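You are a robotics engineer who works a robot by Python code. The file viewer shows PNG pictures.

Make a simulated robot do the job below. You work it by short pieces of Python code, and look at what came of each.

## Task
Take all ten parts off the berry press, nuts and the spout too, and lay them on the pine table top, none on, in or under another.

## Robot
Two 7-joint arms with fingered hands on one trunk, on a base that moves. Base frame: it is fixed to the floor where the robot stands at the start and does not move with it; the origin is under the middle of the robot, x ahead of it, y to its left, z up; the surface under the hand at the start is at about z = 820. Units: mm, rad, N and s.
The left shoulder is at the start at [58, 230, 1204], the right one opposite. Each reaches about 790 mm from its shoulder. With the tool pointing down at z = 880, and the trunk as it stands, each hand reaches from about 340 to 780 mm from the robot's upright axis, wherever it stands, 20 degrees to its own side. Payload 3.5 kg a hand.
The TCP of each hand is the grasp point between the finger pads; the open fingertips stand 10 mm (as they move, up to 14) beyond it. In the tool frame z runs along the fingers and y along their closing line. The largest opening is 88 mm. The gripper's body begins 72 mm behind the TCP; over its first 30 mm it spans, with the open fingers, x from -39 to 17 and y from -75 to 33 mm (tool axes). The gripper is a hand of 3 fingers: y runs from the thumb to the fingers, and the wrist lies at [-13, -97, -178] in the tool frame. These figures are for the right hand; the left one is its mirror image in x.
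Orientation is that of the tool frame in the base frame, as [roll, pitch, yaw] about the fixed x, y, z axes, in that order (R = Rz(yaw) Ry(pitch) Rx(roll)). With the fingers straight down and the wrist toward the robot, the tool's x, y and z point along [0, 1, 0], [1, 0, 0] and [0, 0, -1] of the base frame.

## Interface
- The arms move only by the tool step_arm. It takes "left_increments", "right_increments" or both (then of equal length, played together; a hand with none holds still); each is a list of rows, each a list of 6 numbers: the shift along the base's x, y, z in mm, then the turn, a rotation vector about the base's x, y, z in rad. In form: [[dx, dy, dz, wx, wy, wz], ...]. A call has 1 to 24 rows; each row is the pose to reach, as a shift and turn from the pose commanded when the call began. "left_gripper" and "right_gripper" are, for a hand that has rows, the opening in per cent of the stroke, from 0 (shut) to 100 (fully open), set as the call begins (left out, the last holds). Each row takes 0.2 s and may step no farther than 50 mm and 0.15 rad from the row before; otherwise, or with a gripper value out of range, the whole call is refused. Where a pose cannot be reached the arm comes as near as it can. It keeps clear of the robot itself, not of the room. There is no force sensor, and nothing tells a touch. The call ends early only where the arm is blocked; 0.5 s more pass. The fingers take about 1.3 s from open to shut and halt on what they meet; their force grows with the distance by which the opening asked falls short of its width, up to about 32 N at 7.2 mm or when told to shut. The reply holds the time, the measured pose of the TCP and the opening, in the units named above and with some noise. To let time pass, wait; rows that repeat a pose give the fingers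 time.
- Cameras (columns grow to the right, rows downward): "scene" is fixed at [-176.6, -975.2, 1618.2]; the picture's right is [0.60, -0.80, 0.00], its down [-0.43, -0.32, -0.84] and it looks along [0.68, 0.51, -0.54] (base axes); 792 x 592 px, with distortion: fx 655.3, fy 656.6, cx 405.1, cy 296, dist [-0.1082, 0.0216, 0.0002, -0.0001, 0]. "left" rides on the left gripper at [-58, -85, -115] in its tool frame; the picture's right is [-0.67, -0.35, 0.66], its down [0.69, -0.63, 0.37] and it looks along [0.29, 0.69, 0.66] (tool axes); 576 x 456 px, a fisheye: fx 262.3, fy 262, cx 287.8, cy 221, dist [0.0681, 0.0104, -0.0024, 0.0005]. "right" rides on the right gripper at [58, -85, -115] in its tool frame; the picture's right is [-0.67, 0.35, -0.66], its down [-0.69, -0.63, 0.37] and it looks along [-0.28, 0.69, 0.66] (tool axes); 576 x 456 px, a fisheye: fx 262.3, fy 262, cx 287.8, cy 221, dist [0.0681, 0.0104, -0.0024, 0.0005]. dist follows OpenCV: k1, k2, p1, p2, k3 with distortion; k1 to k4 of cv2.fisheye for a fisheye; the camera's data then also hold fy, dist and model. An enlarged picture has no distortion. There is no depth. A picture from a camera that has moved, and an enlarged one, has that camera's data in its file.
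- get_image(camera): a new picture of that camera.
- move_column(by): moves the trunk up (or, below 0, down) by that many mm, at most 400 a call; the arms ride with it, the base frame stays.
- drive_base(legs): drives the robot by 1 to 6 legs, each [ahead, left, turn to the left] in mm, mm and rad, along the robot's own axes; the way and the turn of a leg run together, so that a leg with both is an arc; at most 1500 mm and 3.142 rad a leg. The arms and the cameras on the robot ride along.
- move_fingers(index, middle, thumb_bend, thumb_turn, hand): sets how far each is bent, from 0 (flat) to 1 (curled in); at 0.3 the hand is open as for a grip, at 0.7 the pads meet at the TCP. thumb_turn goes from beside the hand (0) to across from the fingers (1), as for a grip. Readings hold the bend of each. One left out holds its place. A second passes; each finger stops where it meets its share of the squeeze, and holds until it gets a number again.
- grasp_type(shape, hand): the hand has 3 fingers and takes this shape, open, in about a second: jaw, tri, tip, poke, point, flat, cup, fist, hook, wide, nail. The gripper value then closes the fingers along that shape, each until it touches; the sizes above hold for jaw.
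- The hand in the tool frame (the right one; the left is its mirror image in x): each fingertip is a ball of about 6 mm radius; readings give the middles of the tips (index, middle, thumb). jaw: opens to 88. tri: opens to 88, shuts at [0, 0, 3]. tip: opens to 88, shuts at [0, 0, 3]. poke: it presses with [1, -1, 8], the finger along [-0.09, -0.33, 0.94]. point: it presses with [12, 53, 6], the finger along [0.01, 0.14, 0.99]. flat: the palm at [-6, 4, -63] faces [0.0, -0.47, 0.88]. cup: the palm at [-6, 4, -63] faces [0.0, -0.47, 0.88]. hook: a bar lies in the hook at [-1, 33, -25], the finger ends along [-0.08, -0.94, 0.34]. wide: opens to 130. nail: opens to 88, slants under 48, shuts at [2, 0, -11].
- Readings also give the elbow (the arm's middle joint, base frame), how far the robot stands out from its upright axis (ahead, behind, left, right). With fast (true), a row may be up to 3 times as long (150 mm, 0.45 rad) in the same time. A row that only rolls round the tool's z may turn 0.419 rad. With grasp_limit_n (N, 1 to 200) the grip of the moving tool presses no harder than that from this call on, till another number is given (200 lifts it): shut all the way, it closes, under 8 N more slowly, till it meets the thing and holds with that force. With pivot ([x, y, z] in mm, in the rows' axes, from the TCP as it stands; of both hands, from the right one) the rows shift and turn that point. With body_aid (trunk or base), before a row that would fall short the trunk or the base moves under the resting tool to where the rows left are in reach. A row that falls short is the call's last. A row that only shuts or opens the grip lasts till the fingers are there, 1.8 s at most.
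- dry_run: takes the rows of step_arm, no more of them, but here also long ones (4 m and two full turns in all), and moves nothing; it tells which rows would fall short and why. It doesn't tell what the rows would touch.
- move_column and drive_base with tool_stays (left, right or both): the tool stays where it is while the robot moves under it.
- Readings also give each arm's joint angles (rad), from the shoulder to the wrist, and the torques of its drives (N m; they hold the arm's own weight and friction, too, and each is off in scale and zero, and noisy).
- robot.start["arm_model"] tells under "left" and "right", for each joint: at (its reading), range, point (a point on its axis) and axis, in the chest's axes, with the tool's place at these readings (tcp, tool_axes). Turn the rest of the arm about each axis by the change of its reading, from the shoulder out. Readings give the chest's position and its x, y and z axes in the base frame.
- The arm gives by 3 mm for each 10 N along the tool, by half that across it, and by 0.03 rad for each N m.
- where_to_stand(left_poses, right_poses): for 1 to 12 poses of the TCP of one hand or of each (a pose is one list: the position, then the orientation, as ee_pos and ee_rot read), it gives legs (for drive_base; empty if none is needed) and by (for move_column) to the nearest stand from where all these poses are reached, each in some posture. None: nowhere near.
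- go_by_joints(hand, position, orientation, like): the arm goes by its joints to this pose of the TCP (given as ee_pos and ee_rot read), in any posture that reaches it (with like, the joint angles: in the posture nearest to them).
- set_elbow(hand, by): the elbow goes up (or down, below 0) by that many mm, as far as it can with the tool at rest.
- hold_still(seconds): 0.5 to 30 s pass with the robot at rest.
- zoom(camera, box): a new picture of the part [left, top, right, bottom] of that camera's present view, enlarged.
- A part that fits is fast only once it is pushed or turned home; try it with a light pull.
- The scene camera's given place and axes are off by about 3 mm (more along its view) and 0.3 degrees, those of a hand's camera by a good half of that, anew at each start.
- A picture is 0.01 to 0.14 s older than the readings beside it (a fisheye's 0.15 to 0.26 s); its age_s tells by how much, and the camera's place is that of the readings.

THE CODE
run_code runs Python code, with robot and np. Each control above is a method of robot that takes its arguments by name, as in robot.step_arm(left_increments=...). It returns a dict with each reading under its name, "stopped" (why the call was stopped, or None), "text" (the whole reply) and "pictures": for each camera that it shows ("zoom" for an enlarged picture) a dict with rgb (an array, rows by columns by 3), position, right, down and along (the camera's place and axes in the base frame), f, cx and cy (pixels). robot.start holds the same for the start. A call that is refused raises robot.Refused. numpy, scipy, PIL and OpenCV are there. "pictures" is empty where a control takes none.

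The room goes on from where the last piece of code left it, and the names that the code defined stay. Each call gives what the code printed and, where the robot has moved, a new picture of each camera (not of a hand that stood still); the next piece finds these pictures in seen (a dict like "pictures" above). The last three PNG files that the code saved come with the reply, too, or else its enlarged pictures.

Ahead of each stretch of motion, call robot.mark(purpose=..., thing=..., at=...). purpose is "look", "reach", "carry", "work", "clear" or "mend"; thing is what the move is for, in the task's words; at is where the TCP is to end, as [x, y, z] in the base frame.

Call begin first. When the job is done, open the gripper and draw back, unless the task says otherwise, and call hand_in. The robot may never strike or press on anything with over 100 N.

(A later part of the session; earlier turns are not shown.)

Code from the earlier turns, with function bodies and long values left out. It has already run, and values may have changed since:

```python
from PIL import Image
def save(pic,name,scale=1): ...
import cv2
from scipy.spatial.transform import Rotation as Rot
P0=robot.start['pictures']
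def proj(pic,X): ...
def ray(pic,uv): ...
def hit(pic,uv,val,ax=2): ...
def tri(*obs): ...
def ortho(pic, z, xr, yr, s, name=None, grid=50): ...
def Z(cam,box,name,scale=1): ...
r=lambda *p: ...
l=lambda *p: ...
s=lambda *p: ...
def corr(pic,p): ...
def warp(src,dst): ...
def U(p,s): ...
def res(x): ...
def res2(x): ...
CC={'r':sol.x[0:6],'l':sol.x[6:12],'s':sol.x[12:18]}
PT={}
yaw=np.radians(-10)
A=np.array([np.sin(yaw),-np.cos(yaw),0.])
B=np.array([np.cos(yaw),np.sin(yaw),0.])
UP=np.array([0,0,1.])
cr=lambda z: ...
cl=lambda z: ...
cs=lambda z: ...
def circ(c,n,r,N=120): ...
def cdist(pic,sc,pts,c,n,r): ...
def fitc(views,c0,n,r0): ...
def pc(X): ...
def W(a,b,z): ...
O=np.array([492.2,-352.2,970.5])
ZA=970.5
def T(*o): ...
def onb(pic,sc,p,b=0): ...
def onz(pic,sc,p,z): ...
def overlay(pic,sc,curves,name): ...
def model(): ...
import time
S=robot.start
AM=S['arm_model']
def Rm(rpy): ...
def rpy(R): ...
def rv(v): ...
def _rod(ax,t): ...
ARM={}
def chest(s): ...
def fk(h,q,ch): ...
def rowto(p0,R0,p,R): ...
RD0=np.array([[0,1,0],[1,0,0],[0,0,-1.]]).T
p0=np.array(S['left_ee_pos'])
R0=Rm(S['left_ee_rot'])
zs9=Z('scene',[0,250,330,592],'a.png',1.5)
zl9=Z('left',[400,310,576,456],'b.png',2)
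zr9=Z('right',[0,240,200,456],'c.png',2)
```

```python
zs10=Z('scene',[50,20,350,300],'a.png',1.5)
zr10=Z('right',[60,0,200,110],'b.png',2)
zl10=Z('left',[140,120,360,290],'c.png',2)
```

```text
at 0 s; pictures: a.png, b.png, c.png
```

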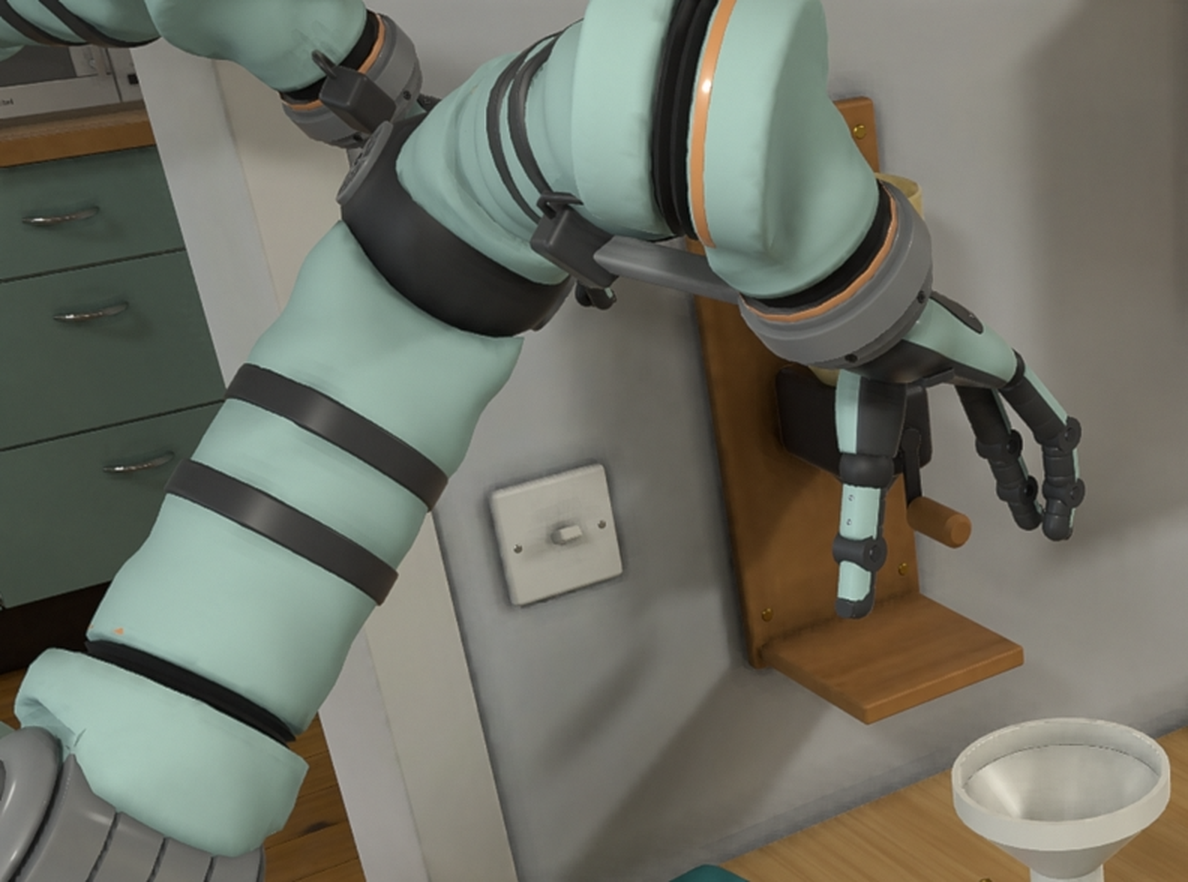

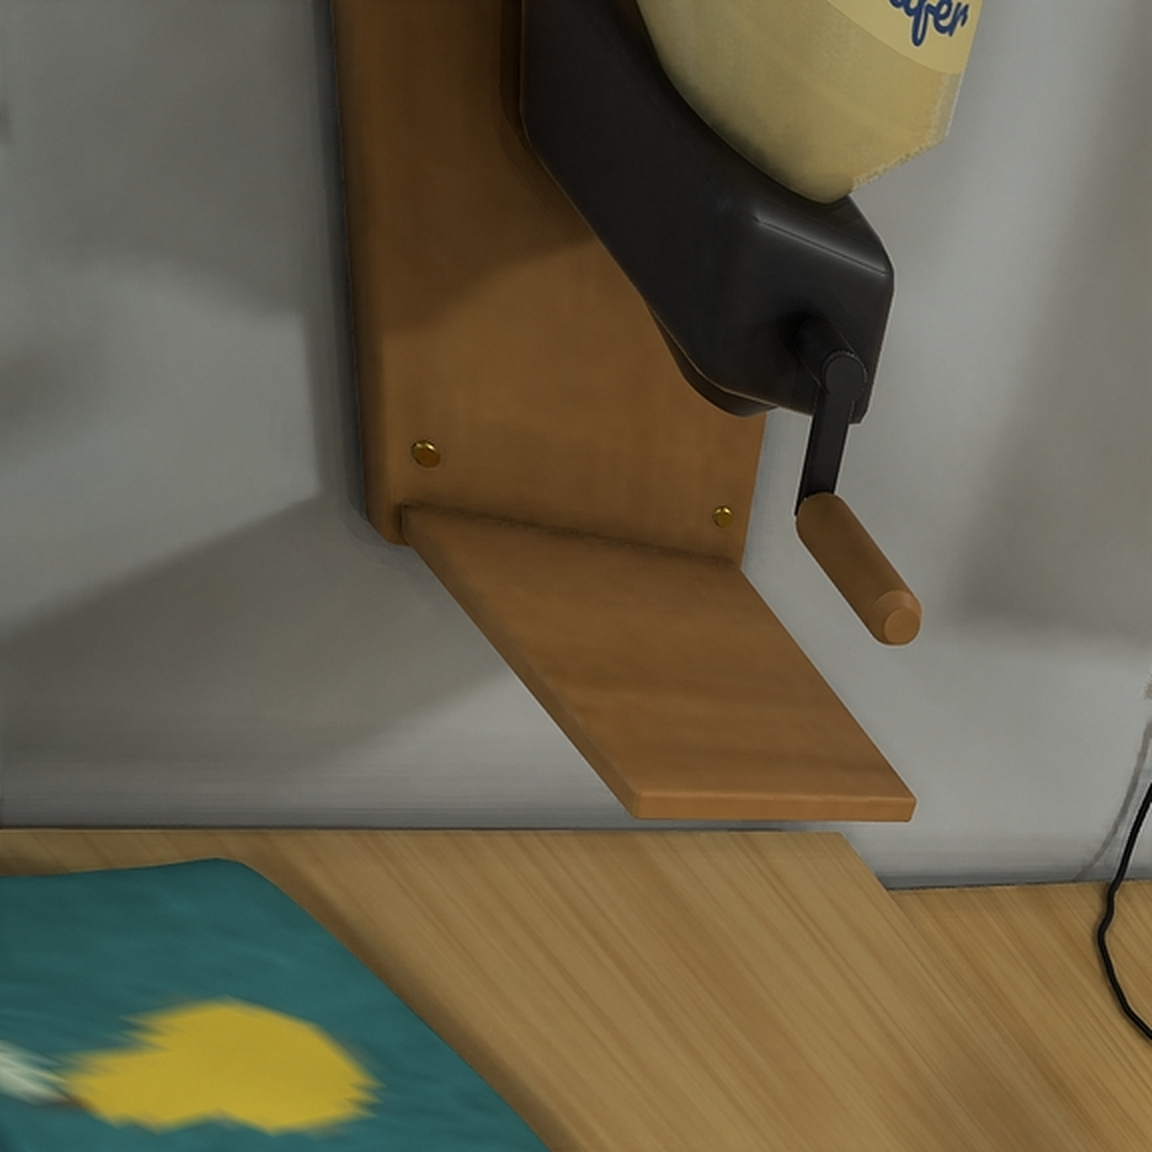

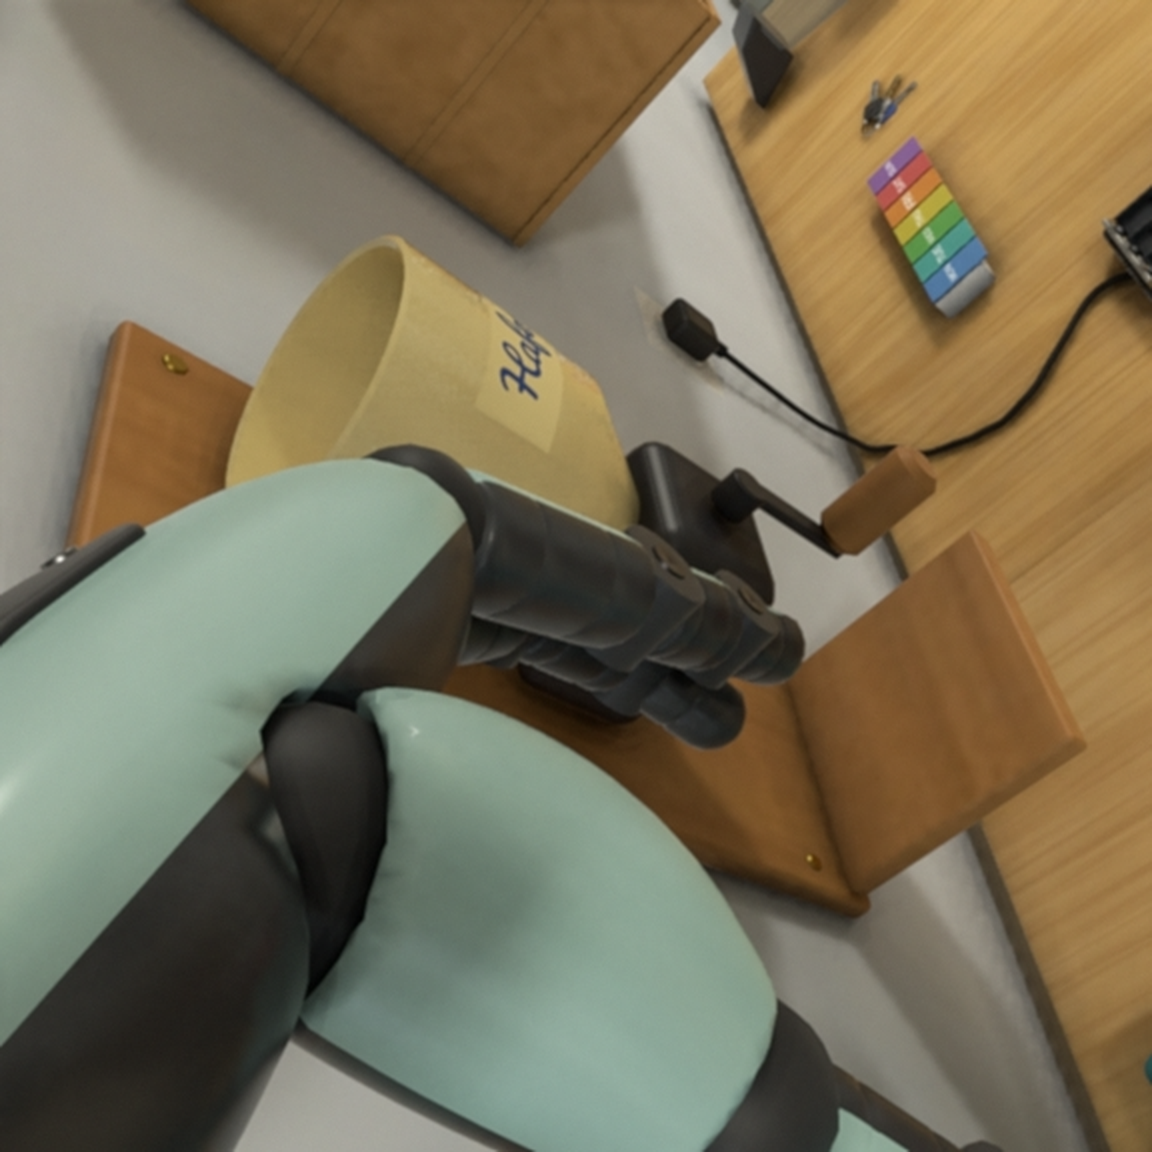

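```python
print('handle end',T((cs(zs10),1.5,(958,529)),(cr(zr10),2,(900,623)),(cl(zl10),2,(918,468))))
print('shelf corners',T((cs(zs10),1.5,(868,709)),(cr(zr10),2,(640,797)),(cl(zl10),2,(1080,745))),T((cs(zs10),1.5,(1022,648)),(cr(zr10),2,(915,798)),(cl(zl10),2,(971,534))))
print('screw',T((cs(zs10),1.5,(767,614)),(cr(zr10),2,(425,453)),(cl(zl10),2,(812,860))),T((cs(zs10),1.5,(859,131)),(cl(zl10),2,(176,363))))
def ona(pic,sc,p,a):
    o,d=ray(pic,U(p,sc)); t=(a-(o-O)@A)/(d@A); return pc(o+t*d)
print('switch',ona(cs(zs10),1.5,(567,531),-455),'frame',ona(cs(zs10),1.5,(515,870),-450),ona(cs(zs10),1.5,(430,870),-450),ona(cs(zs10),1.5,(355,870),-450))
PM=np.array([A,B,UP]).T   # press axes -> base
def Wv(v): return PM@np.asarray(v,float)
def Wp(p): return W(*p)
def Rp(z,y):
    z=np.asarray(z,float);z=z/np.linalg.norm(z);y=np.asarray(y,float);y=y-z*(y@z);y/=np.linalg.norm(y)
    return PM@np.array([np.cross(y,z),y,z]).T
RD=Rp([0,0,-1],[0,1,0])
def rot(axp,deg): return rv(Wv(axp)/np.linalg.norm(axp)*np.radians(deg))
def ik(h,p,R,q0,ch,it=40,qref=None,wn=0.0):
    m=ARM[h]; q=np.array(q0,float)
    for k in range(it):
        pp,RR,P,AX=fk(h,q,ch)
        e=np.r_[(p-pp)/300,Rot.from_matrix(R@RR.T).as_rotvec()]
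        if np.abs(e).max()<2e-4 and (wn==0 or k>1): break
        J=np.vstack([np.cross(AX,pp-P).T/300,AX.T])
        n=np.linalg.norm(e); 
        if n>0.4: e=e*0.4/n
        act=np.ones(7)
        for _ in range(3):
            Ja=J*act; Ji=Ja.T@np.linalg.inv(Ja@Ja.T+1e-3*np.eye(6)); dq=Ji@e
            if wn and k<2: dq+=act*((np.eye(7)-Ji@Ja)@(wn*(qref-q)))
            bad=((q+dq>m['hi']-.02)&(dq>0)|(q+dq<m['lo']+.02)&(dq<0))&(act>0)
            if not bad.any(): break
            act[bad]=0
        q=np.clip(q+dq,m['lo']+.01,m['hi']-.01)
    pp,RR,P,AX=fk(h,q,ch)
    return q,np.linalg.norm(p-pp)+300*np.linalg.norm(Rot.from_matrix(R@RR.T).as_rotvec())
# obstacles: boxes in press coordinates
OB={'table':(-452,509,-249,310,700,820),'mat':(-159,499,-238,90,820,835),'shirt':(-415,-210,-205,15,820,853),
'wall':(-600,-450,-260,1500,0,2500),'switch':(-460,-435,-130,-30,1080,1180),'shelf':(-450,-320,72,220,962,982),'mill':(-450,-325,80,215,1060,1400),'millcrank':(-330,-245,130,170,1060,1165),
'base':(-50,222,-55,55,835,848),'column':(-20,20,-21,21,845,941),'body':(-52,54,-29,29,941,1000),'throat':(-20,20,-20,20,990,1021),'screen':(54,172,-21,21,949,992),
'hopper':(-58,58,-58,58,1050,1096),'tray':(43,134,-41,41,845,887),'cup':(149,210,-30,30,845,916),'crank':(-64,-51,-12,12,875,983),'handle':(-129,-62,-12,12,873,898),'block':(-108,-64,-204,-155,835,871)}
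for i in range(8): OB['sheet%d'%i]=(40,464,122+i*18.4,144+i*18.4,820+i*33,854+i*33)
def spheres(h,q,ch):
    p,R,P,AX=fk(h,q,ch); sx=1 if h=='right' else -1; L=[]
    for t in np.linspace(0,1,6): L.append((P[2]+(P[3]-P[2])*t,58,'upper'))
    for t in np.linspace(0,1,7): L.append((P[3]+(P[5]-P[3])*t,55,'fore'))
    L.append((P[5],66,'wrist')); L.append((P[6],50,'wrist'))
    for c,r_,n in(((-13,-45,-108),42,'flange'),((-11,0,-80),24,'palm'),((65,-100,-132),30,'cam'),((25,-75,-122),14,'cam')):
        L.append((p+R@(np.array(c)*[sx,1,1]),r_,n))
    return L
def clear(h,q,ch,skip=()):
    L=spheres(h,q,ch); C=np.array([pc(c) for c,_,_ in L]); rr=np.array([x[1] for x in L]); best=(1e9,)
    for n,b in OB.items():
        if n in skip: continue
        b=np.array(b,float); d=np.linalg.norm(np.maximum(np.maximum(b[0::2]-C,C-b[1::2]),0),axis=1)-rr; i=d.argmin()
        if d[i]<best[0]: best=(round(float(d[i])),L[i][2],n)
    return best
def chguess(a,b,hd,down):
    # guess of the chest for a stand (press coordinates), heading relative to the table
    pitch=0.114+down*0.0023; piv=np.array([-20,0,940.-down*0.8]); Rc=rv([0,pitch,0]); c=piv+Rc@np.array([0,0,236.])
    Rz=rv([0,0,yaw+hd]); return W(a,b,0)+Rz@c,Rz@Rc
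def interp(p0,R0,p1,R1,n):
    v=Rot.from_matrix(R1@R0.T).as_rotvec(); return [(p0+(p1-p0)*t,rv(v*t)@R0) for t in np.linspace(0,1,n+1)[1:]]
def track(h,q,ch,poses,skip=(),verbose=True,wn=0.0,qref=None):
    out=[]
    for nm,p,R in poses:
        p0,R0,_,_=fk(h,q,ch); n=int(max(2,np.linalg.norm(p-p0)/30,np.linalg.norm(Rot.from_matrix(R@R0.T).as_rotvec())/0.12)); emax=0; cm=(1e9,)
        for pi,Ri in interp(p0,R0,p,R,n):
            q,e=ik(h,pi,Ri,q,ch,qref=qref,wn=wn); emax=max(emax,e); c=clear(h,q,ch,skip); cm=min(cm,c)
        P=fk(h,q,ch)[2]; mar=np.minimum(q-ARM[h]['lo'],ARM[h]['hi']-q)
        out.append((nm,emax,cm,q.copy()))
        if verbose: print('%-14s err %4.0f clear %-28s elbow %s q %s lim j%d %.2f'%(nm,emax,cm,np.round(pc(P[3])),np.round(q,1),mar.argmin()+1,mar.min()))
    return q,out
RH=Rp([1,0,0],[0,1,0])   # left hand along the axis
def wing(phi): return rot([-1,0,0],phi+90)@RH
for st in((-170,-505,0,130),(-100,-505,0,130),(-100,-505,0,0)):
    print('STAND',st); ch=chguess(*st)
    q=np.array(S['left_joint angles'])
    track('left',q,ch,[('over hopper',W(0,0,1150),RD),('hopper',W(0,0,1095),RD),('up',W(-60,0,1160),RD),('pre',W(-150,0,1050),wing(-90)),('wing -90',W(-78,0,ZA),wing(-90)),('wing -130',W(-78,0,ZA),wing(-130)),('wing -45',W(-78,0,ZA),wing(-45)),('wing 0',W(-78,0,ZA),wing(0)),('wing 45',W(-78,0,ZA),wing(45)),('wing 90',W(-78,0,ZA),wing(90))],skip=('hopper',))
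    q=np.array(S['right_joint angles'])
    RS=Rp([-1,0,0],[0,1,0])
    track('right',q,ch,[('over',W(45,0,1100),RD),('ring 0',W(45,0,ZA),RD),('ring back45',W(45,0,ZA),rot([1,0,0],-45)@RD),('ring front70',W(45,0,ZA),rot([1,0,0],70)@RD),('pre',W(220,0,1020),RS),('spout',W(143,0,ZA),RS),('up',W(200,0,1080),RD),('over',W(-100,160,1080),RD),('place',W(-100,160,835),RD),('far',W(-30,260,880),RD)],skip=('hopper',))
```

```text
err    0 clear (29, 'upper', 'wall')        elbow [-293. -154. 1246.] q [ 2.7  0.3 -1.5  1.2 -2.1  1.8 -2.3] lim j1 0.28
up             err    0 clear (12, 'upper', 'wall')        elbow [-346. -165. 1280.] q [ 2.8  0.5 -1.5  1.3 -2.   1.9 -2.4] lim j1 0.20
pre            err    0 clear (-58, 'upper', 'wall')       elbow [-555. -168.  876.] q [ 1.1  0.8 -0.5  2.3 -2.8  0.9 -1.3] lim j5 0.06
wing -90       err   12 clear (-58, 'upper', 'table')      elbow [-407. -254.  763.] q [ 0.8  0.1 -0.4  2.1 -2.8  0.9 -2. ] lim j5 0.02
wing -130      err    0 clear (-58, 'upper', 'table')      elbow [-477. -216.  792.] q [ 0.9  0.4 -0.6  2.  -2.4  0.1 -2.3] lim j5 0.47
wing -45       err  106 clear (-58, 'upper', 'table')      elbow [-531. -111.  954.] q [ 1.4  0.8 -0.9  2.1 -2.6  1.  -0.6] lim j5 0.25
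wing 0         err    0 clear (-58, 'upper', 'wall')       elbow [-511.  -98.  968.] q [ 1.5  0.7 -0.8  1.9 -1.9  1.2 -0.6] lim j4 0.61
wing 45        err    0 clear (-58, 'upper', 'wall')       elbow [-479.  -93.  951.] q [ 1.5  0.6 -0.7  1.6 -1.5  1.5 -0.5] lim j4 0.94
wing 90        err    0 clear (-58, 'upper', 'wall')       elbow [-450. -103.  913.] q [ 1.4  0.5 -0.6  1.3 -1.2  1.6 -0.2] lim j2 0.88
over           err    0 clear (107, 'upper', 'throat')     elbow [-146. -149. 1082.] q [ 2.2 -0.4  1.1  2.1  0.6  2.8  0.9] lim j2 0.04
ring 0         err   43 clear (13, 'upper', 'block')       elbow [-109. -145.  941.] q [ 1.7 -0.4  0.9  2.2  1.   2.8  1. ] lim j2 0.04
ring back45    err    0 clear (15, 'palm', 'body')         elbow [-129. -133. 1058.] q [ 2.2 -0.3  1.5  1.7  0.2  2.8  1. ] lim j6 0.07
ring front70   err   79 clear (-58, 'upper', 'block')      elbow [  18. -388.  738.] q [ 0.3 -0.1  0.   2.4  2.9  0.5  2.9] lim j5 0.01
pre            err  146 clear (-58, 'upper', 'mat')        elbow [ 113. -118.  887.] q [1.4 0.3 1.4 1.6 2.8 2.8 2.4] lim j5 0.05
spout          err  117 clear (-51, 'upper', 'mat')        elbow [  27. -150.  842.] q [ 1.3 -0.   1.3  1.9  2.8  2.8  2.4] lim j5 0.05
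up             err   72 clear (-58, 'upper', 'mat')        elbow [ 292. -186.  974.] q [1.2 1.1 0.3 1.9 2.8 2.8 2.3] lim j6 0.03
over           err    0 clear (1, 'upper', 'body')         elbow [  58.  -66. 1046.] q [ 1.9  0.4 -0.3  1.3  2.5  2.6  2.7] lim j6 0.24
place          err    0 clear (-55, 'fore', 'body')        elbow [  44. -138.  854.] q [ 1.2  0.2 -0.2  1.5  2.5  2.1  2.9] lim j7 0.09
far            err    0 clear (-55, 'fore', 'body')        elbow [ 47. -89. 936.] q [1.5 0.3 0.  1.  2.7 1.8 2.8] lim j7 0.18
STAND (-100, -505, 0, 130)
over hopper    err    0 clear (67, 'upper', 'wall')        elbow [-288. -159. 1277.] q [ 2.7  0.5 -1.5  1.3 -2.1  1.9 -2.4] lim j1 0.22
hopper         err    0 clear (70, 'upper', 'wall')        elbow [-296. -140. 1256.] q [ 2.7  0.5 -1.5  1.5 -2.1  1.8 -2.2] lim j1 0.32
up             err    0 clear (45, 'upper', 'wall')        elbow [-347. -162. 1283.] q [ 2.7  0.7 -1.5  1.5 -2.   1.9 -2.4] lim j1 0.23
pre            err    0 clear (-58, 'upper', 'wall')       elbow [-584. -211.  976.] q [ 1.1  1.3 -0.5  2.4 -2.8  0.5 -0.7] lim j5 0.09
wing -90       err    0 clear (-58, 'upper', 'wall')       elbow [-470. -223.  814.] q [ 0.8  0.6 -0.5  2.2 -2.8  0.7 -1.5] lim j5 0.08
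wing -130      err    0 clear (-58, 'upper', 'wall')       elbow [-480. -227.  818.] q [ 0.8  0.7 -0.6  2.1 -2.8 -0.1 -1.7] lim j5 0.06
wing -45       err    0 clear (-58, 'upper', 'wall')       elbow [-457. -174.  849.] q [ 1.   0.6 -0.4  2.2 -2.6  1.4 -1.2] lim j4 0.28
wing 0         err    0 clear (-58, 'upper', 'wall')       elbow [-432. -138.  878.] q [ 1.2  0.6 -0.3  2.  -2.2  1.8 -0.9] lim j4 0.54
wing 45        err    0 clear (-35, 'upper', 'wall')       elbow [-397. -126.  879.] q [ 1.3  0.5 -0.2  1.7 -2.   2.1 -0.6] lim j6 0.80
wing 90        err    0 clear (-58, 'upper', 'shirt')      elbow [-353. -139.  852.] q [ 1.2  0.3 -0.1  1.4 -1.8  2.2 -0.2] lim j2 0.68
over           err   67 clear (93, 'upper', 'body')        elbow [ -73. -147. 1091.] q [ 2.2 -0.3  1.1  1.9  0.6  2.8  1.1] lim j6 0.06
ring 0         err   86 clear (-38, 'upper', 'mat')        elbow [ -15. -190.  855.] q [ 1.3 -0.3  0.3  2.2  1.3  2.8  1.6] lim j6 0.06
ring back45    err   79 clear (-27, 'upper', 'mat')        elbow [ -82. -193. 1190.] q [ 2.8 -0.3  2.4  1.6  0.5  1.9  1.9] lim j2 0.13
ring front70   err  244 clear (-24, 'palm', 'screen')      elbow [ -61. -137. 1027.] q [ 2.1 -0.3  2.5  2.4  2.3  2.9 -0.3] lim j6 0.01
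pre            err  124 clear (-58, 'upper', 'mat')        elbow [ 109. -130.  865.] q [1.4 0.1 1.3 1.9 2.8 2.8 2.5] lim j6 0.03
spout          err   77 clear (-57, 'upper', 'mat')        elbow [  42. -173.  836.] q [ 1.3 -0.2  1.3  2.1  2.8  2.8  2.4] lim j6 0.03
up             err   78 clear (-58, 'upper', 'mat')        elbow [ 345. -164.  983.] q [1.3 1.1 0.1 2.1 2.8 2.8 2.5] lim j6 0.02
over           err    0 clear (10, 'upper', 'screen')      elbow [  74.  -72. 1062.] q [ 1.9  0.3 -0.3  1.1  2.6  2.5  2.8] lim j7 0.19
place          err    0 clear (-55, 'fore', 'body')        elbow [  55. -140.  867.] q [ 1.3 -0.  -0.2  1.4  2.4  2.   3. ] lim j7 0.03
far            err    0 clear (-55, 'fore', 'body')        elbow [ 69. -90. 953.] q [1.6 0.1 0.1 0.9 2.6 1.7 2.9] lim j7 0.08
STAND (-100, -505, 0, 0)
over hopper    err    0 clear (76, 'upper', 'wall')        elbow [-287. -182. 1347.] q [ 2.2  0.4 -1.5  1.4 -2.1  1.6 -2.1] lim j5 0.74
hopper         err    0 clear (83, 'upper', 'wall')        elbow [-287. -169. 1321.] q [ 2.1  0.4 -1.6  1.5 -2.2  1.5 -2. ] lim j5 0.66
up             err    0 clear (46, 'upper', 'wall')        elbow [-346. -185. 1358.] q [ 2.2  0.6 -1.6  1.6 -2.1  1.6 -2.2] lim j5 0.74
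pre            err    0 clear (-58, 'upper', 'wall')       elbow [-549. -281. 1032.] q [ 0.7  0.9 -0.8  2.  -2.6  0.1 -1. ] lim j5 0.21
wing -90       err    0 clear (-55, 'fore', 'wall')        elbow [-477. -280.  963.] q [ 0.6  0.6 -0.8  1.7 -2.8  0.1 -1.1] lim j5 0.06
wing -130      err    0 clear (-39, 'fore', 'wall')        elbow [-439. -284.  940.] q [ 0.6  0.5 -0.8  1.4 -2.8 -0.6 -1.4] lim j5 0.04
wing -45       err    0 clear (-58, 'upper', 'wall')       elbow [-495. -236. 1024.] q [ 0.9  0.8 -0.9  1.8 -2.2  0.6 -1.1] lim j5 0.63
wing 0         err    0 clear (-58, 'upper', 'wall')       elbow [-474. -199. 1061.] q [ 1.1  0.7 -0.9  1.6 -1.6  1.1 -1.1] lim j4 0.92
wing 45        err    0 clear (-58, 'upper', 'wall')       elbow [-423. -173. 1072.] q [ 1.2  0.6 -1.   1.1 -1.3  1.6 -1.1] lim j2 0.98
wing 90        err    0 clear (-21, 'upper', 'wall')       elbow [-350. -161. 1067.] q [ 1.2  0.3 -1.1  0.6 -1.2  2.2 -1. ] lim j4 0.54
over           err   61 clear (106, 'upper', 'block')      elbow [   3. -223. 1019.] q [ 1.1 -0.3  0.4  2.   1.4  2.8  1.6] lim j6 0.05
ring 0         err    0 clear (23, 'palm', 'throat')       elbow [  55. -286.  932.] q [ 0.7 -0.2  0.1  2.   1.9  2.4  2.2] lim j2 0.19
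ring back45    err   72 clear (9, 'palm', 'body')          elbow [  34. -165. 1108.] q [ 1.5 -0.2  1.1  0.8  1.2  2.7  1.8] lim j6 0.20
ring front70   err   53 clear (7, 'palm', 'body')          elbow [  41. -478.  886.] q [-0.  -0.3 -0.2  2.1  2.8  0.2  3. ] lim j7 0.03
pre            err  135 clear (31, 'palm', 'body')         elbow [ 142. -224.  970.] q [0.9 0.  1.4 1.5 2.8 2.8 2.1] lim j5 0.02
spout          err    0 clear (18, 'flange', 'cup')        elbow [  75. -246.  957.] q [ 0.9 -0.2  1.4  1.6  2.8  2.7  2.1] lim j5 0.02
up             err    0 clear (32, 'palm', 'screen')       elbow [ 280. -234. 1014.] q [0.8 0.6 0.2 2.  2.5 2.8 2.2] lim j6 0.02
over           err    0 clear (84, 'fore', 'throat')       elbow [  18. -167. 1123.] q [ 1.5 -0.1  0.2  0.9  2.3  1.9  2.9] lim j7 0.11
place          err   34 clear (-34, 'fore', 'body')        elbow [   3. -216. 1029.] q [ 1.2 -0.3  0.5  0.8  2.3  1.2  3. ] lim j7 0.02
far            err   58 clear (-27, 'fore', 'throat')      elbow [  35. -166. 1104.] q [ 1.5 -0.2  1.3  0.4  1.9  0.9  3. ] lim j7 0.02
at 0 s; pictures: none, as the robot has not moved
```

```python
print('handle end',T((cs(zs10),1.5,(958,529)),(cr(zr10),2,(900,623)),(cl(zl10),2,(918,468))))
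print('screw',T((cs(zs10),1.5,(767,614)),(cr(zr10),2,(425,453)),(cl(zl10),2,(812,860))),T((cs(zs10),1.5,(859,131)),(cl(zl10),2,(176,363))))
print('switch',ona(cs(zs10),1.5,(567,531),-455),'frame',ona(cs(zs10),1.5,(515,870),-450),ona(cs(zs10),1.5,(430,870),-450),ona(cs(zs10),1.5,(355,870),-450))
def rodv(ax,t):
    K=np.array([[0,-ax[2],ax[1]],[ax[2],0,-ax[0]],[-ax[1],ax[0],0]])
    return np.eye(3)+np.sin(t)[:,None,None]*K+(1-np.cos(t))[:,None,None]*(K@K)
def fkv(h,Q,n=7):
    m=ARM[h];N=len(Q);R=np.tile(np.eye(3),(N,1,1));t=np.zeros((N,3));P=[];AX=[]
    for i in range(n):
        p=R@m['p'][i]+t;P.append(p);AX.append(R@m['ax'][i])
        R=R@rodv(m['ax'][i],Q[:,i]-m['at'][i]); t=p-R@m['p'][i]
    return R,t,np.stack(P,1),np.stack(AX,1)
G3=np.linspace(-2.5,2.5,41)
def allik(h,p,R,ch,g3=G3):
    m=ARM[h]; pl=ch[1].T@(p-ch[0]); Rl=ch[1].T@R
    wt=m['R'].T@(m['p'][5]-m['tcp']); w=pl+Rl@wt
    seeds=[(0.6,0.3,1.4),(1.9,0.6,1.4),(1.2,1.4,1.4),(2.6,0.2,1.4)]
    Q=np.array([[s1,s2,g,s4,0,0,0] for g in g3 for s1,s2,s4 in seeds],float); idx=[0,1,3]
    for _ in range(22):
        R4,t4,P,AX=fkv(h,Q,4); ww=R4@m['p'][5]+t4; e=w-ww
        J=np.stack([np.cross(AX[:,i],ww-P[:,i]) for i in idx],2)
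        dq=np.linalg.solve(J.transpose(0,2,1)@J+200*np.eye(3),(J.transpose(0,2,1)@e[...,None]))[...,0]
        dq*=np.minimum(1,0.5/np.maximum(np.abs(dq).max(1),1e-9))[:,None]
        Q[:,idx]=np.clip(Q[:,idx]+dq,m['lo'][idx],m['hi'][idx])
    R4,t4,P,AX=fkv(h,Q,4); ok=np.linalg.norm(w-(R4@m['p'][5]+t4),axis=1)<1.0
    Q=Q[ok];R4=R4[ok]
    if not len(Q): return np.zeros((0,7))
    _,u=np.unique(np.round(Q[:,:4]/0.06),axis=0,return_index=True);Q=Q[u];R4=R4[u]
    M=R4.transpose(0,2,1)@Rl@m['R'].T; a5,a6,a7=m['ax'][4:]
    v=M@a7; c0=(a5@a6)*(a6@a7); c1=a5@a7-c0; c2=a5@np.cross(a6,a7); rr=np.hypot(c1,c2); ph=np.arctan2(c2,c1); cc=(v@a5-c0)/rr
    out=[]
    def ang(ax,x,y):
        x=x-np.outer(x@ax,ax);y=y-np.outer(y@ax,ax);return np.arctan2(np.cross(x,y)@ax,(x*y).sum(1))
    wr=lambda x:(x+np.pi)%(2*np.pi)-np.pi
    for sg in(1,-1):
        t6=ph+sg*np.arccos(np.clip(cc,-1,1)); R6=rodv(a6,t6); t5=ang(a5,R6@a7,v); M7=(rodv(a5,t5)@R6).transpose(0,2,1)@M
        t7=ang(a7,np.tile(a6,(len(Q),1)),M7@a6); Qn=Q.copy(); Qn[:,4]=wr(t5+m['at'][4]);Qn[:,5]=wr(t6+m['at'][5]);Qn[:,6]=wr(t7+m['at'][6])
        out.append(Qn[(np.abs(cc)<=1)&((Qn>=m['lo']+.03)&(Qn<=m['hi']-.03)).all(1)])
    return np.vstack(out)
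def clearv(h,Q,ch,skip=()):
    m=ARM[h];R,t,P,AX=fkv(h,Q); tcp=R@m['tcp']+t; Rt=R@m['R']; sx=1 if h=='right' else -1; C=[];rr=[]
    for s_ in np.linspace(0,1,5): C.append(P[:,2]+(P[:,3]-P[:,2])*s_);rr.append(58)
    for s_ in np.linspace(0,1,7)[1:]: C.append(P[:,3]+(P[:,5]-P[:,3])*s_);rr.append(55)
    C+=[P[:,5],P[:,6]];rr+=[66,50]
    C=np.stack(C,1)@ch[1].T+ch[0]; C=(C-[O[0],O[1],0])@PM; rr=np.array(rr)
    bx=np.array([b for n,b in OB.items() if n not in skip],float)
    d=np.linalg.norm(np.maximum(np.maximum(bx[:,0::2]-C[:,:,None],C[:,:,None]-bx[:,1::2]),0),axis=3)-rr[None,:,None]
    return d.min((1,2)),C[:,4]
def rng(v): return '%.1f..%.1f'%(v.min(),v.max()) if len(v) else '-'
def survey(h,ch,poses,thr=20):
    for nm,p,R,skip in poses:
        Q=allik(h,p,R,ch)
        if not len(Q): print('%-12s none'%nm); continue
        d,E=clearv(h,Q,ch,skip); g=d>thr
        print('%-12s best %4.0f | q6>0: q3 %s | q6<0: q3 %s'%(nm,d.max(),rng(Q[g&(Q[:,5]>0),2]),rng(Q[g&(Q[:,5]<0),2])))
t0=time.time(); Q=allik('left',np.array(S['left_ee_pos']),Rm(S['left_ee_rot']),chest(S)); print(time.time()-t0,len(Q)); print(np.round(Q[::4],2))
```

```text
handle end (array([-297.5,  149.7, 1097.3]), [0.7, 1.0, 0.4])
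screw (array([-463.2,   90. ,  998. ]), [1.0, 0.5, 1.5]) (array([-460.5,  206.4, 1319.5]), [0.1, 0.1])
switch [-455.   -51.7 1105.5] frame [-450.  -137.6  880.1] [-450.  -193.1  904.3] [-450.  -239.   924.4]
0.017811298370361328 19
[[ 2.3  0.5 -1.   1.4 -2.6  2.5 -2.7]
 [ 2.6  0.6 -1.5  1.4 -1.9  1.9 -2.3]
 [ 2.9  0.5 -2.   1.4 -1.3  1.4 -2.3]
 [ 2.4  0.6 -1.2  1.4  2.4 -2.1  2.2]
 [ 2.8  0.6 -1.8  1.4  2.6 -1.6  1.8]]
at 0 s; pictures: none, as the robot has not moved
```

```python
OB['millcrank']=(-400,-292,130,170,1080,1170); OB['switch']=(-460,-440,-100,0,1060,1150); OB['wall']=(-600,-450,-250,1500,0,2500)
def RDy(deg): return rot([0,0,1],deg)@RD      # yaw, negative = fingers turned to the right
def ringR(psi,lean=25): return rot([1,0,0],-psi)@rot([0,1,0],lean)@RD   # psi>0: hand tipped to the back; lean>0: hand leans to the right
def chguess(a,b,hd,down):
    pitch=0.114+down*0.0012; c=np.array([7+down*0.55,0,1174-down]); Rz=rv([0,0,yaw+hd]); return W(a,b,0)+Rz@c,Rz@rv([0,pitch,0])
H=('hopper',); H2=H+('crank','handle'); H3=H2+('screen',); H4=H3+('body','throat')
LP=[('hopper',W(0,0,1095),RD,H)]+[('wing%d'%f,W(-78,0,ZA),wing(f),H) for f in(-135,-90,-45,0,45,90)]+[('ring%d'%f,W(45,0,ZA),ringR(f),H2) for f in(45,0,-40,-70)]+[
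('spout',W(200,0,ZA),RDy(0),H2),('auger out',W(240,0,ZA),RDy(0),H3),('pl near',W(-235,120,835),RDy(-20),H2),('pl far',W(-130,245,840),RDy(-20),H2),('pl tray',W(-30,250,860),RDy(-20),H4),('pl crank',W(-250,45,830),RDy(0),H2),('pl auger',W(-196,-40,835),RDy(-90),H3),
('pl hopper',W(-240,235,871),rot([0,0,1],60)@rot([0,1,0],-62)@RD,H),('pl ring',W(-150,140,836),rot([0,0,1],50)@rot([0,1,0],-58)@RD,H2)]
for st in((0,-505,0,0),(0,-505,0,100),(-20,-535,-0.26,80)):
    print('STAND',st); survey('left',chguess(*st),LP)
```

```text
STAND (0, -505, 0, 0)
hopper       best  162 | q6>0: q3 -2.5..-1.1 | q6<0: q3 -2.5..-0.6
wing-135     best  -26 | q6>0: q3 - | q6<0: q3 -
wing-90      best   39 | q6>0: q3 -2.5..0.5 | q6<0: q3 -2.5..0.5
wing-45      best   53 | q6>0: q3 -2.5..0.1 | q6<0: q3 -2.5..0.5
wing0        best   50 | q6>0: q3 -2.5..2.5 | q6<0: q3 -2.5..2.5
wing45       best    7 | q6>0: q3 - | q6<0: q3 -
wing90       best   -2 | q6>0: q3 - | q6<0: q3 -
ring45       none
ring0        best   59 | q6>0: q3 -2.5..-0.5 | q6<0: q3 -2.5..-0.5
ring-40      best   61 | q6>0: q3 -2.4..-1.5 | q6<0: q3 -2.4..-0.8
ring-70      best   36 | q6>0: q3 -2.4..-0.8 | q6<0: q3 -2.4..-0.8
spout        best   71 | q6>0: q3 -2.5..-0.6 | q6<0: q3 -2.5..-0.6
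auger out    best  142 | q6>0: q3 -2.2..-1.2 | q6<0: q3 -2.2..-0.9
pl near      best   -2 | q6>0: q3 - | q6<0: q3 -
pl far       none
pl tray      none
pl crank     best   57 | q6>0: q3 -2.4..2.5 | q6<0: q3 -2.5..2.5
pl auger     best   42 | q6>0: q3 -2.5..2.5 | q6<0: q3 -2.5..2.5
pl hopper    best   23 | q6>0: q3 -1.1..1.0 | q6<0: q3 -2.5..2.5
pl ring      best    4 | q6>0: q3 - | q6<0: q3 -
STAND (0, -505, 0, 100)
hopper       best  146 | q6>0: q3 -2.1..-1.0 | q6<0: q3 -2.1..-0.9
wing-135     best  -26 | q6>0: q3 - | q6<0: q3 -
wing-90      best  -14 | q6>0: q3 - | q6<0: q3 -
wing-45      best  -21 | q6>0: q3 - | q6<0: q3 -
wing0        best   50 | q6>0: q3 2.5..2.5 | q6<0: q3 2.5..2.5
wing45       best    7 | q6>0: q3 - | q6<0: q3 -
wing90       best   -2 | q6>0: q3 - | q6<0: q3 -
ring45       best   62 | q6>0: q3 -1.4..-1.2 | q6<0: q3 -1.6..-1.2
ring0        best   59 | q6>0: q3 -2.4..-1.5 | q6<0: q3 -2.4..-1.2
ring-40      best   61 | q6>0: q3 -2.2..-1.8 | q6<0: q3 -2.2..-2.1
ring-70      best   35 | q6>0: q3 - | q6<0: q3 -2.2..-2.2
spout        best   71 | q6>0: q3 -2.4..-0.8 | q6<0: q3 -2.4..-0.5
auger out    best  142 | q6>0: q3 -2.5..-0.6 | q6<0: q3 -2.2..-0.6
pl near      best   -2 | q6>0: q3 - | q6<0: q3 -
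pl far       best   57 | q6>0: q3 -2.5..2.5 | q6<0: q3 -2.4..2.5
pl tray      best   54 | q6>0: q3 -1.9..2.5 | q6<0: q3 -2.4..2.5
pl crank     best   57 | q6>0: q3 2.5..2.5 | q6<0: q3 2.5..2.5
pl auger     best   42 | q6>0: q3 2.2..2.5 | q6<0: q3 2.2..2.5
pl hopper    best   23 | q6>0: q3 - | q6<0: q3 -2.5..2.5
pl ring      best    3 | q6>0: q3 - | q6<0: q3 -
STAND (-20, -535, -0.26, 80)
hopper       best  147 | q6>0: q3 -2.4..-1.0 | q6<0: q3 -2.4..-0.8
wing-135     best  -26 | q6>0: q3 - | q6<0: q3 -
wing-90      best   -1 | q6>0: q3 - | q6<0: q3 -
wing-45      best   93 | q6>0: q3 2.5..2.5 | q6<0: q3 2.5..2.5
wing0        best   50 | q6>0: q3 2.4..2.5 | q6<0: q3 2.4..2.5
wing45       best    7 | q6>0: q3 - | q6<0: q3 -
wing90       best   -2 | q6>0: q3 - | q6<0: q3 -
ring45       best   62 | q6>0: q3 -1.2..2.5 | q6<0: q3 -1.9..2.5
ring0        best   59 | q6>0: q3 -2.5..-1.5 | q6<0: q3 -2.5..-1.4
ring-40      best   61 | q6>0: q3 -2.5..-2.1 | q6<0: q3 -2.5..-2.4
ring-70      best   35 | q6>0: q3 -2.5..-2.5 | q6<0: q3 -2.5..-2.5
spout        best   71 | q6>0: q3 -2.5..-0.2 | q6<0: q3 -2.5..-0.2
auger out    best  142 | q6>0: q3 -2.5..-0.6 | q6<0: q3 -2.5..-0.2
pl near      best   -2 | q6>0: q3 - | q6<0: q3 -
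pl far       best   56 | q6>0: q3 -2.2..2.5 | q6<0: q3 -2.5..2.5
pl tray      best   54 | q6>0: q3 -2.4..2.5 | q6<0: q3 -2.5..2.5
pl crank     best   57 | q6>0: q3 1.9..2.5 | q6<0: q3 1.9..2.5
pl auger     best   42 | q6>0: q3 2.1..2.5 | q6<0: q3 2.1..2.5
pl hopper    best   23 | q6>0: q3 - | q6<0: q3 -2.5..2.5
pl ring      best    4 | q6>0: q3 - | q6<0: q3 -
at 0 s; pictures: none, as the robot has not moved
```

```python
def leanR(yawd,lean): return rot([0,0,1],yawd)@rot([0,1,0],-lean)@RD   # lean>0: fingers point to the right
print(np.round(PM.T@ringR(0,35)[:,2],2),np.round(PM.T@ringR(40,0)[:,2],2),np.round(PM.T@leanR(60,62)[:,2],2),np.round(PM.T@wing(0)[:,1],2))
LP=[('hopper',W(0,0,1095),RD,H),('pl hopper',W(-232,215,874),leanR(60,62),H)]+[('wing%d'%f,W(-78,0,ZA),wing(f),H) for f in(-105,-90,-45,0,45)]+[('pl wing',W(-250,110,832),RD,H2),('pl crank',W(-235,52,830),RD,H2),('pl spout',W(-195,125,838),RD,H2)]+[('ring%d'%f,W(45,0,ZA),ringR(f,30),H2) for f in(45,30,0,-40,-70)]+[('pl ring',W(-125,135,836),leanR(45,55),H2),
('auger out',W(200,0,ZA),RD,H3),('pl auger',W(-196,-40,835),RDy(-90),H3),('body',W(-8,0,ZA),leanR(0,65),H4),('pl body',W(-30,145,873),leanR(0,-25),H4),('pl cup',W(-120,270,875),RD,H4),('pl tray',W(-20,250,855),RD,H4)]
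for st in((60,-505,0,0),(60,-505,0,90)):
    print('STAND',st); survey('left',chguess(*st),LP)
im=P0['scene']['rgb'].copy().astype(np.uint8); ch=chguess(60,-505,0,0); sc_=cs(P0['scene'])
for c,r_,n in spheres('right',np.array(S['right_joint angles']),ch):
    d=(c-sc_['position'])@sc_['along']; uv=proj(sc_,c)[0]
    if d>50 and np.abs(uv).max()<3000: cv2.circle(im,(int(uv[0]),int(uv[1])),int(655*r_*.85/d),(255,0,255),1)
Image.fromarray(im).save('a.png')
```

```text
[-0.6 -0.  -0.8] [-0.  -0.6 -0.8] [ 0.4  0.8 -0.5] [-0.  0. -1.]
STAND (60, -505, 0, 0)
hopper       best  162 | q6>0: q3 -2.5..-1.0 | q6<0: q3 -2.5..-0.6
pl hopper    best   28 | q6>0: q3 -1.2..0.1 | q6<0: q3 -2.5..2.5
wing-105     best   14 | q6>0: q3 - | q6<0: q3 -
wing-90      best   39 | q6>0: q3 -2.5..0.9 | q6<0: q3 -2.5..0.9
wing-45      best   93 | q6>0: q3 -2.5..2.5 | q6<0: q3 -2.5..2.5
wing0        best   50 | q6>0: q3 -2.5..2.5 | q6<0: q3 -2.5..2.5
wing45       best    7 | q6>0: q3 - | q6<0: q3 -
pl wing      best   13 | q6>0: q3 - | q6<0: q3 -
pl crank     best   61 | q6>0: q3 -2.4..2.5 | q6<0: q3 -2.5..2.5
pl spout     best   59 | q6>0: q3 -2.5..2.5 | q6<0: q3 -2.5..2.5
ring45       best   62 | q6>0: q3 -2.5..-0.9 | q6<0: q3 -2.1..-0.9
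ring30       best   66 | q6>0: q3 -2.5..-1.6 | q6<0: q3 -2.4..-1.0
ring0        best   60 | q6>0: q3 -2.5..-0.4 | q6<0: q3 -2.5..-0.4
ring-40      best   61 | q6>0: q3 -2.5..-1.9 | q6<0: q3 -2.5..-0.6
ring-70      best   33 | q6>0: q3 -1.4..-0.6 | q6<0: q3 -2.5..-0.6
pl ring      best   18 | q6>0: q3 - | q6<0: q3 -
auger out    best  123 | q6>0: q3 -2.5..-0.6 | q6<0: q3 -2.5..-0.5
pl auger     best   42 | q6>0: q3 -2.5..2.5 | q6<0: q3 -2.5..2.5
body         best   93 | q6>0: q3 -2.5..0.0 | q6<0: q3 -2.5..0.4
pl body      best   34 | q6>0: q3 -2.5..0.4 | q6<0: q3 -2.5..0.4
pl cup       none
pl tray      none
STAND (60, -505, 0, 90)
hopper       best  162 | q6>0: q3 -2.2..-0.9 | q6<0: q3 -2.2..-0.8
pl hopper    best   28 | q6>0: q3 - | q6<0: q3 -2.5..2.5
wing-105     best   12 | q6>0: q3 - | q6<0: q3 -
wing-90      best   14 | q6>0: q3 - | q6<0: q3 -
wing-45      best   93 | q6>0: q3 2.5..2.5 | q6<0: q3 2.5..2.5
wing0        best   50 | q6>0: q3 -2.5..2.5 | q6<0: q3 -2.5..2.5
wing45       best    7 | q6>0: q3 - | q6<0: q3 -
pl wing      best   13 | q6>0: q3 - | q6<0: q3 -
pl crank     best   61 | q6>0: q3 -2.5..2.5 | q6<0: q3 -2.5..2.5
pl spout     best   59 | q6>0: q3 -2.5..2.5 | q6<0: q3 -2.5..2.5
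ring45       best   62 | q6>0: q3 -1.4..-1.4 | q6<0: q3 -1.9..-1.2
ring30       best   66 | q6>0: q3 -2.5..-1.5 | q6<0: q3 -2.2..-1.2
ring0        best   60 | q6>0: q3 -2.4..-1.5 | q6<0: q3 -2.4..-1.4
ring-40      best   61 | q6>0: q3 -2.2..-2.1 | q6<0: q3 -2.2..-1.9
ring-70      best   33 | q6>0: q3 -2.4..-2.4 | q6<0: q3 -2.4..-2.4
pl ring      best   18 | q6>0: q3 - | q6<0: q3 -
auger out    best  123 | q6>0: q3 -2.4..-0.6 | q6<0: q3 -2.4..-0.6
pl auger     best   42 | q6>0: q3 2.1..2.5 | q6<0: q3 2.1..2.5
body         best   53 | q6>0: q3 -2.5..-2.4 | q6<0: q3 -2.5..-2.4
pl body      best   34 | q6>0: q3 -2.5..-1.5 | q6<0: q3 -2.5..-0.8
pl cup       best   96 | q6>0: q3 -2.5..2.5 | q6<0: q3 -2.5..2.5
pl tray      best   23 | q6>0: q3 -2.5..2.5 | q6<0: q3 -2.5..2.5
at 0 s; pictures: a.png
```

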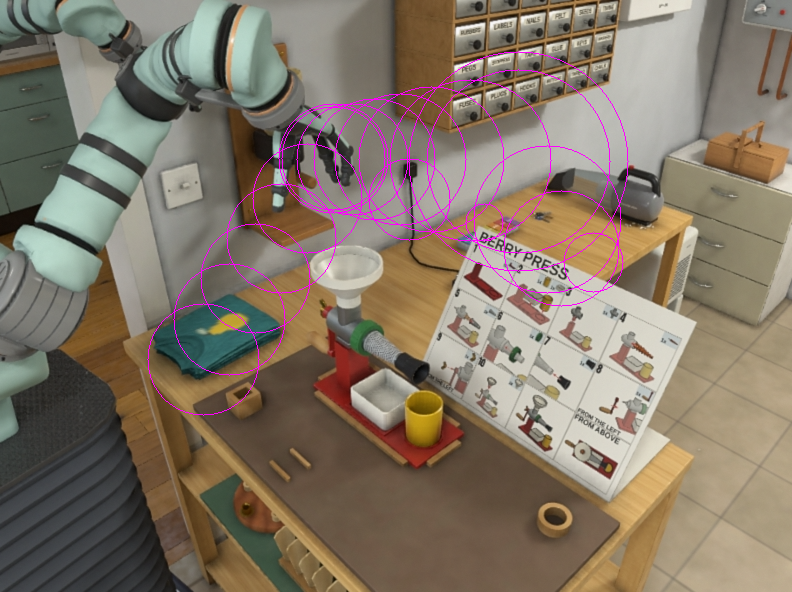

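```python
ST=S
def upd(r):
    global ST
    ST=r
    if r.get('stopped'): print('STOPPED:',r['stopped'])
    return r
def show(h='left'):
    p=np.array(ST[h+'_ee_pos']); R=Rm(ST[h+'_ee_rot'])
    print('t',ST['time'],h,'tcp',pc(p),'z',np.round(PM.T@R[:,2],3).tolist(),'y',np.round(PM.T@R[:,1],3).tolist(),'w',ST[h+'_grip_width'])
    print('   q',ST[h+'_joint angles'],'elbow',pc(ST[h+'_elbow']),'tips',ST[h+'_fingertips'],'tau',ST[h+'_joint torques'])
tgt=W(60,-505,0); x0,y0,h0=S['robot x, y, heading']; dth=yaw-h0
v=rv([0,0,-(h0+dth/2)])@(tgt-[x0,y0,0])/np.sinc(dth/2/np.pi); print(v,dth)
robot.mark(purpose='reach',thing='hopper of the berry press',at=W(138,-107,1313).tolist())
r=upd(robot.drive_base(legs=[[float(v[0]),float(v[1]),float(dth)]]))
print(r['text']); show(); print(pc([*r['robot x, y, heading'][:2],0]))
```

```text
[  12.  -323.6    0. ] -0.17753292519943295
time: 2.7
left_ee_pos: [359.4, -475.3, 1313.5]
left_ee_rot: [-3.14, -0.004, 1.39]
left_grip_width: 87.7
left_shape: jaw
left_bend: [0.3, 0.3, 0.3, 0.97]
left_fingertips: [[-5.3, 49.5, 2.4], [8.6, 50.3, 3.1], [-0.2, -49.5, 0.9]]
left_joint angles: [2.566, 0.595, -1.445, 1.454, -1.927, 1.92, -2.354]
left_joint torques: [10.18, 5.14, 4.48, -4.89, -0.56, -0.41, 0.1]
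left_elbow: [260.9, -157.4, 1442.4]
right_ee_pos: [203.4, -842.0, 1312.3]
right_ee_rot: [-3.139, -0.005, 1.388]
right_grip_width: 87.6
right_shape: jaw
right_bend: [0.3, 0.3, 0.3, 0.97]
right_fingertips: [[5.6, 49.1, 2.2], [-8.9, 50.1, 3.2], [0.2, -50.3, 1.1]]
right_joint angles: [2.374, 0.384, 1.351, 1.794, 0.344, 2.621, 0.358]
right_joint torques: [8.2, -2.71, -6.05, -3.69, 0.15, 0.29, -0.02]
right_elbow: [226.7, -590.2, 1400.2]
trunk travel left (down, up): [-250.0, 205.0]
robot x, y, heading: [-17.6, -325.3, -0.182]
stands out: [462.0, 237.0, 292.0, 537.0]
chest position: [-11.4, -329.3, 1172.9]
chest axes: [[0.9772, -0.1789, -0.1142], [0.1804, 0.9836, 0.0027], [0.1118, -0.0233, 0.9935]]
t 2.7 left tcp [ 144.3 -109.4 1313.5] z [-0.004, -0.002, -1.0] y [0.006, 1.0, -0.002] w 87.7
   q [2.566, 0.595, -1.445, 1.454, -1.927, 1.92, -2.354] elbow [-151.7 -261.6 1442.4] tips [[-5.3, 49.5, 2.4], [8.6, 50.3, 3.1], [-0.2, -49.5, 0.9]] tau [10.18, 5.14, 4.48, -4.89, -0.56, -0.41, 0.1]
[  62.  -506.7    0. ]
at 3 s; pictures: scene, right, left
```

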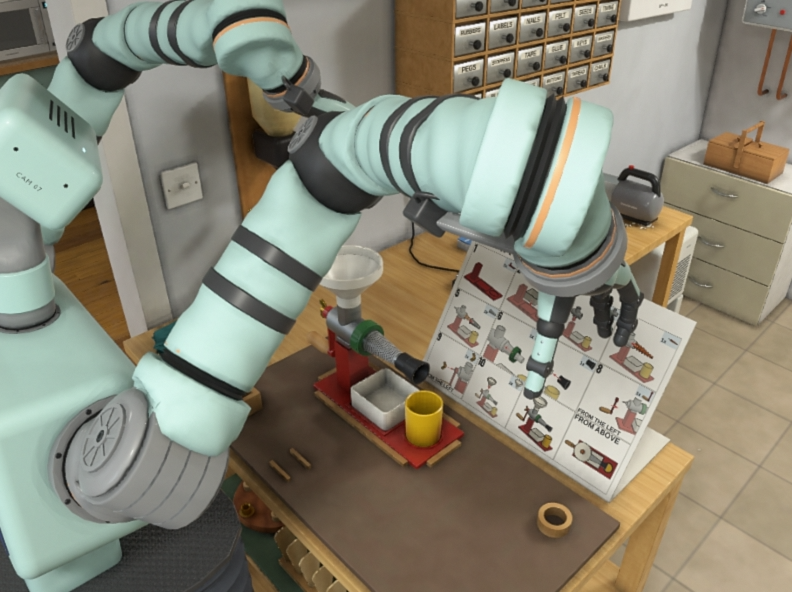

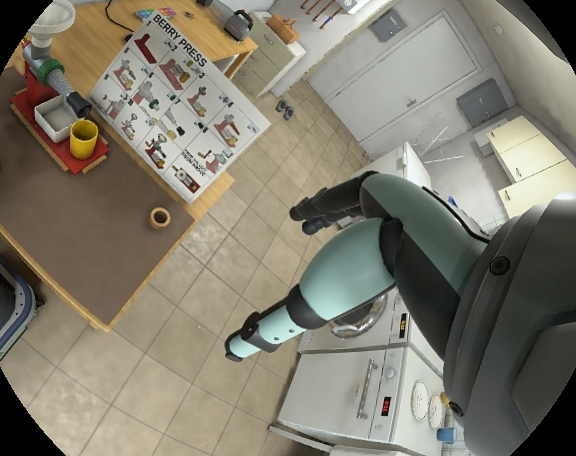

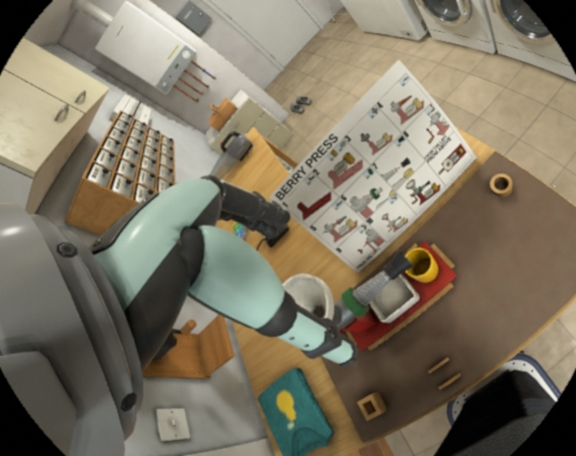

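```python
def axes(p): return np.array([p['right'],p['down'],p['along']],float).T
def mount(cam):   # start correction expressed in the camera's own axes
    p=P0[cam]; c=CC[cam[0]]; M=axes(p); return np.r_[M.T@c[:3],M.T@c[3:]]
MT={'left':mount('left'),'right':mount('right')}
def fix(cam,p):
    if cam=='scene': return cs(p)
    M=axes(p); return corr(p,np.r_[M@MT[cam][:3],M@MT[cam][3:]])
def model():
    C=[]
    for a,r_ in((-37.5,23.5),(-52,12),(-63,12),(-74,7),(35,29),(54,29),(128.4,15.8),(146.3,15.8),(171,21)): C.append(circ(W(a,0,ZA),A,r_))
    for a,r_ in((-52,9),(-62,9),(-78,12),(-122,12),(-128,8)): C.append(circ(W(a,0,885),A,r_))
    for z,r_ in((1095,58),(1081,58),(1020,19)): C.append(circ(W(0,0,z),UP,r_))
    C.append(circ(W(179,0,915),UP,29.5))
    return C
def marks(names_): 
    C=[]
    for n in names_:
        for d in np.eye(3)[:2]: C.append([PT[n]-3*d,PT[n]+3*d])
    return C
def ZO(cam,box,name,curves=(),sc=2):
    z=robot.zoom(camera=cam,box=[int(b) for b in box])['pictures']['zoom']; overlay(fix(cam,z),sc,curves,name); return z
MK=['baseFL','baseFR','colFLt','colFRt','matFL','blkFL','blkBL','blkBR','blkFR','strip1L','strip1R','trayrimFL','trayrimFR']
zl11=ZO('left',[325,225,470,370],'a.png',model()+marks(MK))
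zl12=ZO('left',[340,330,480,456],'b.png',model()+marks(MK))
zr11=ZO('right',[5,40,125,180],'c.png',model()+marks(MK))
```

```text
at 3 s; pictures: a.png, b.png, c.png
```

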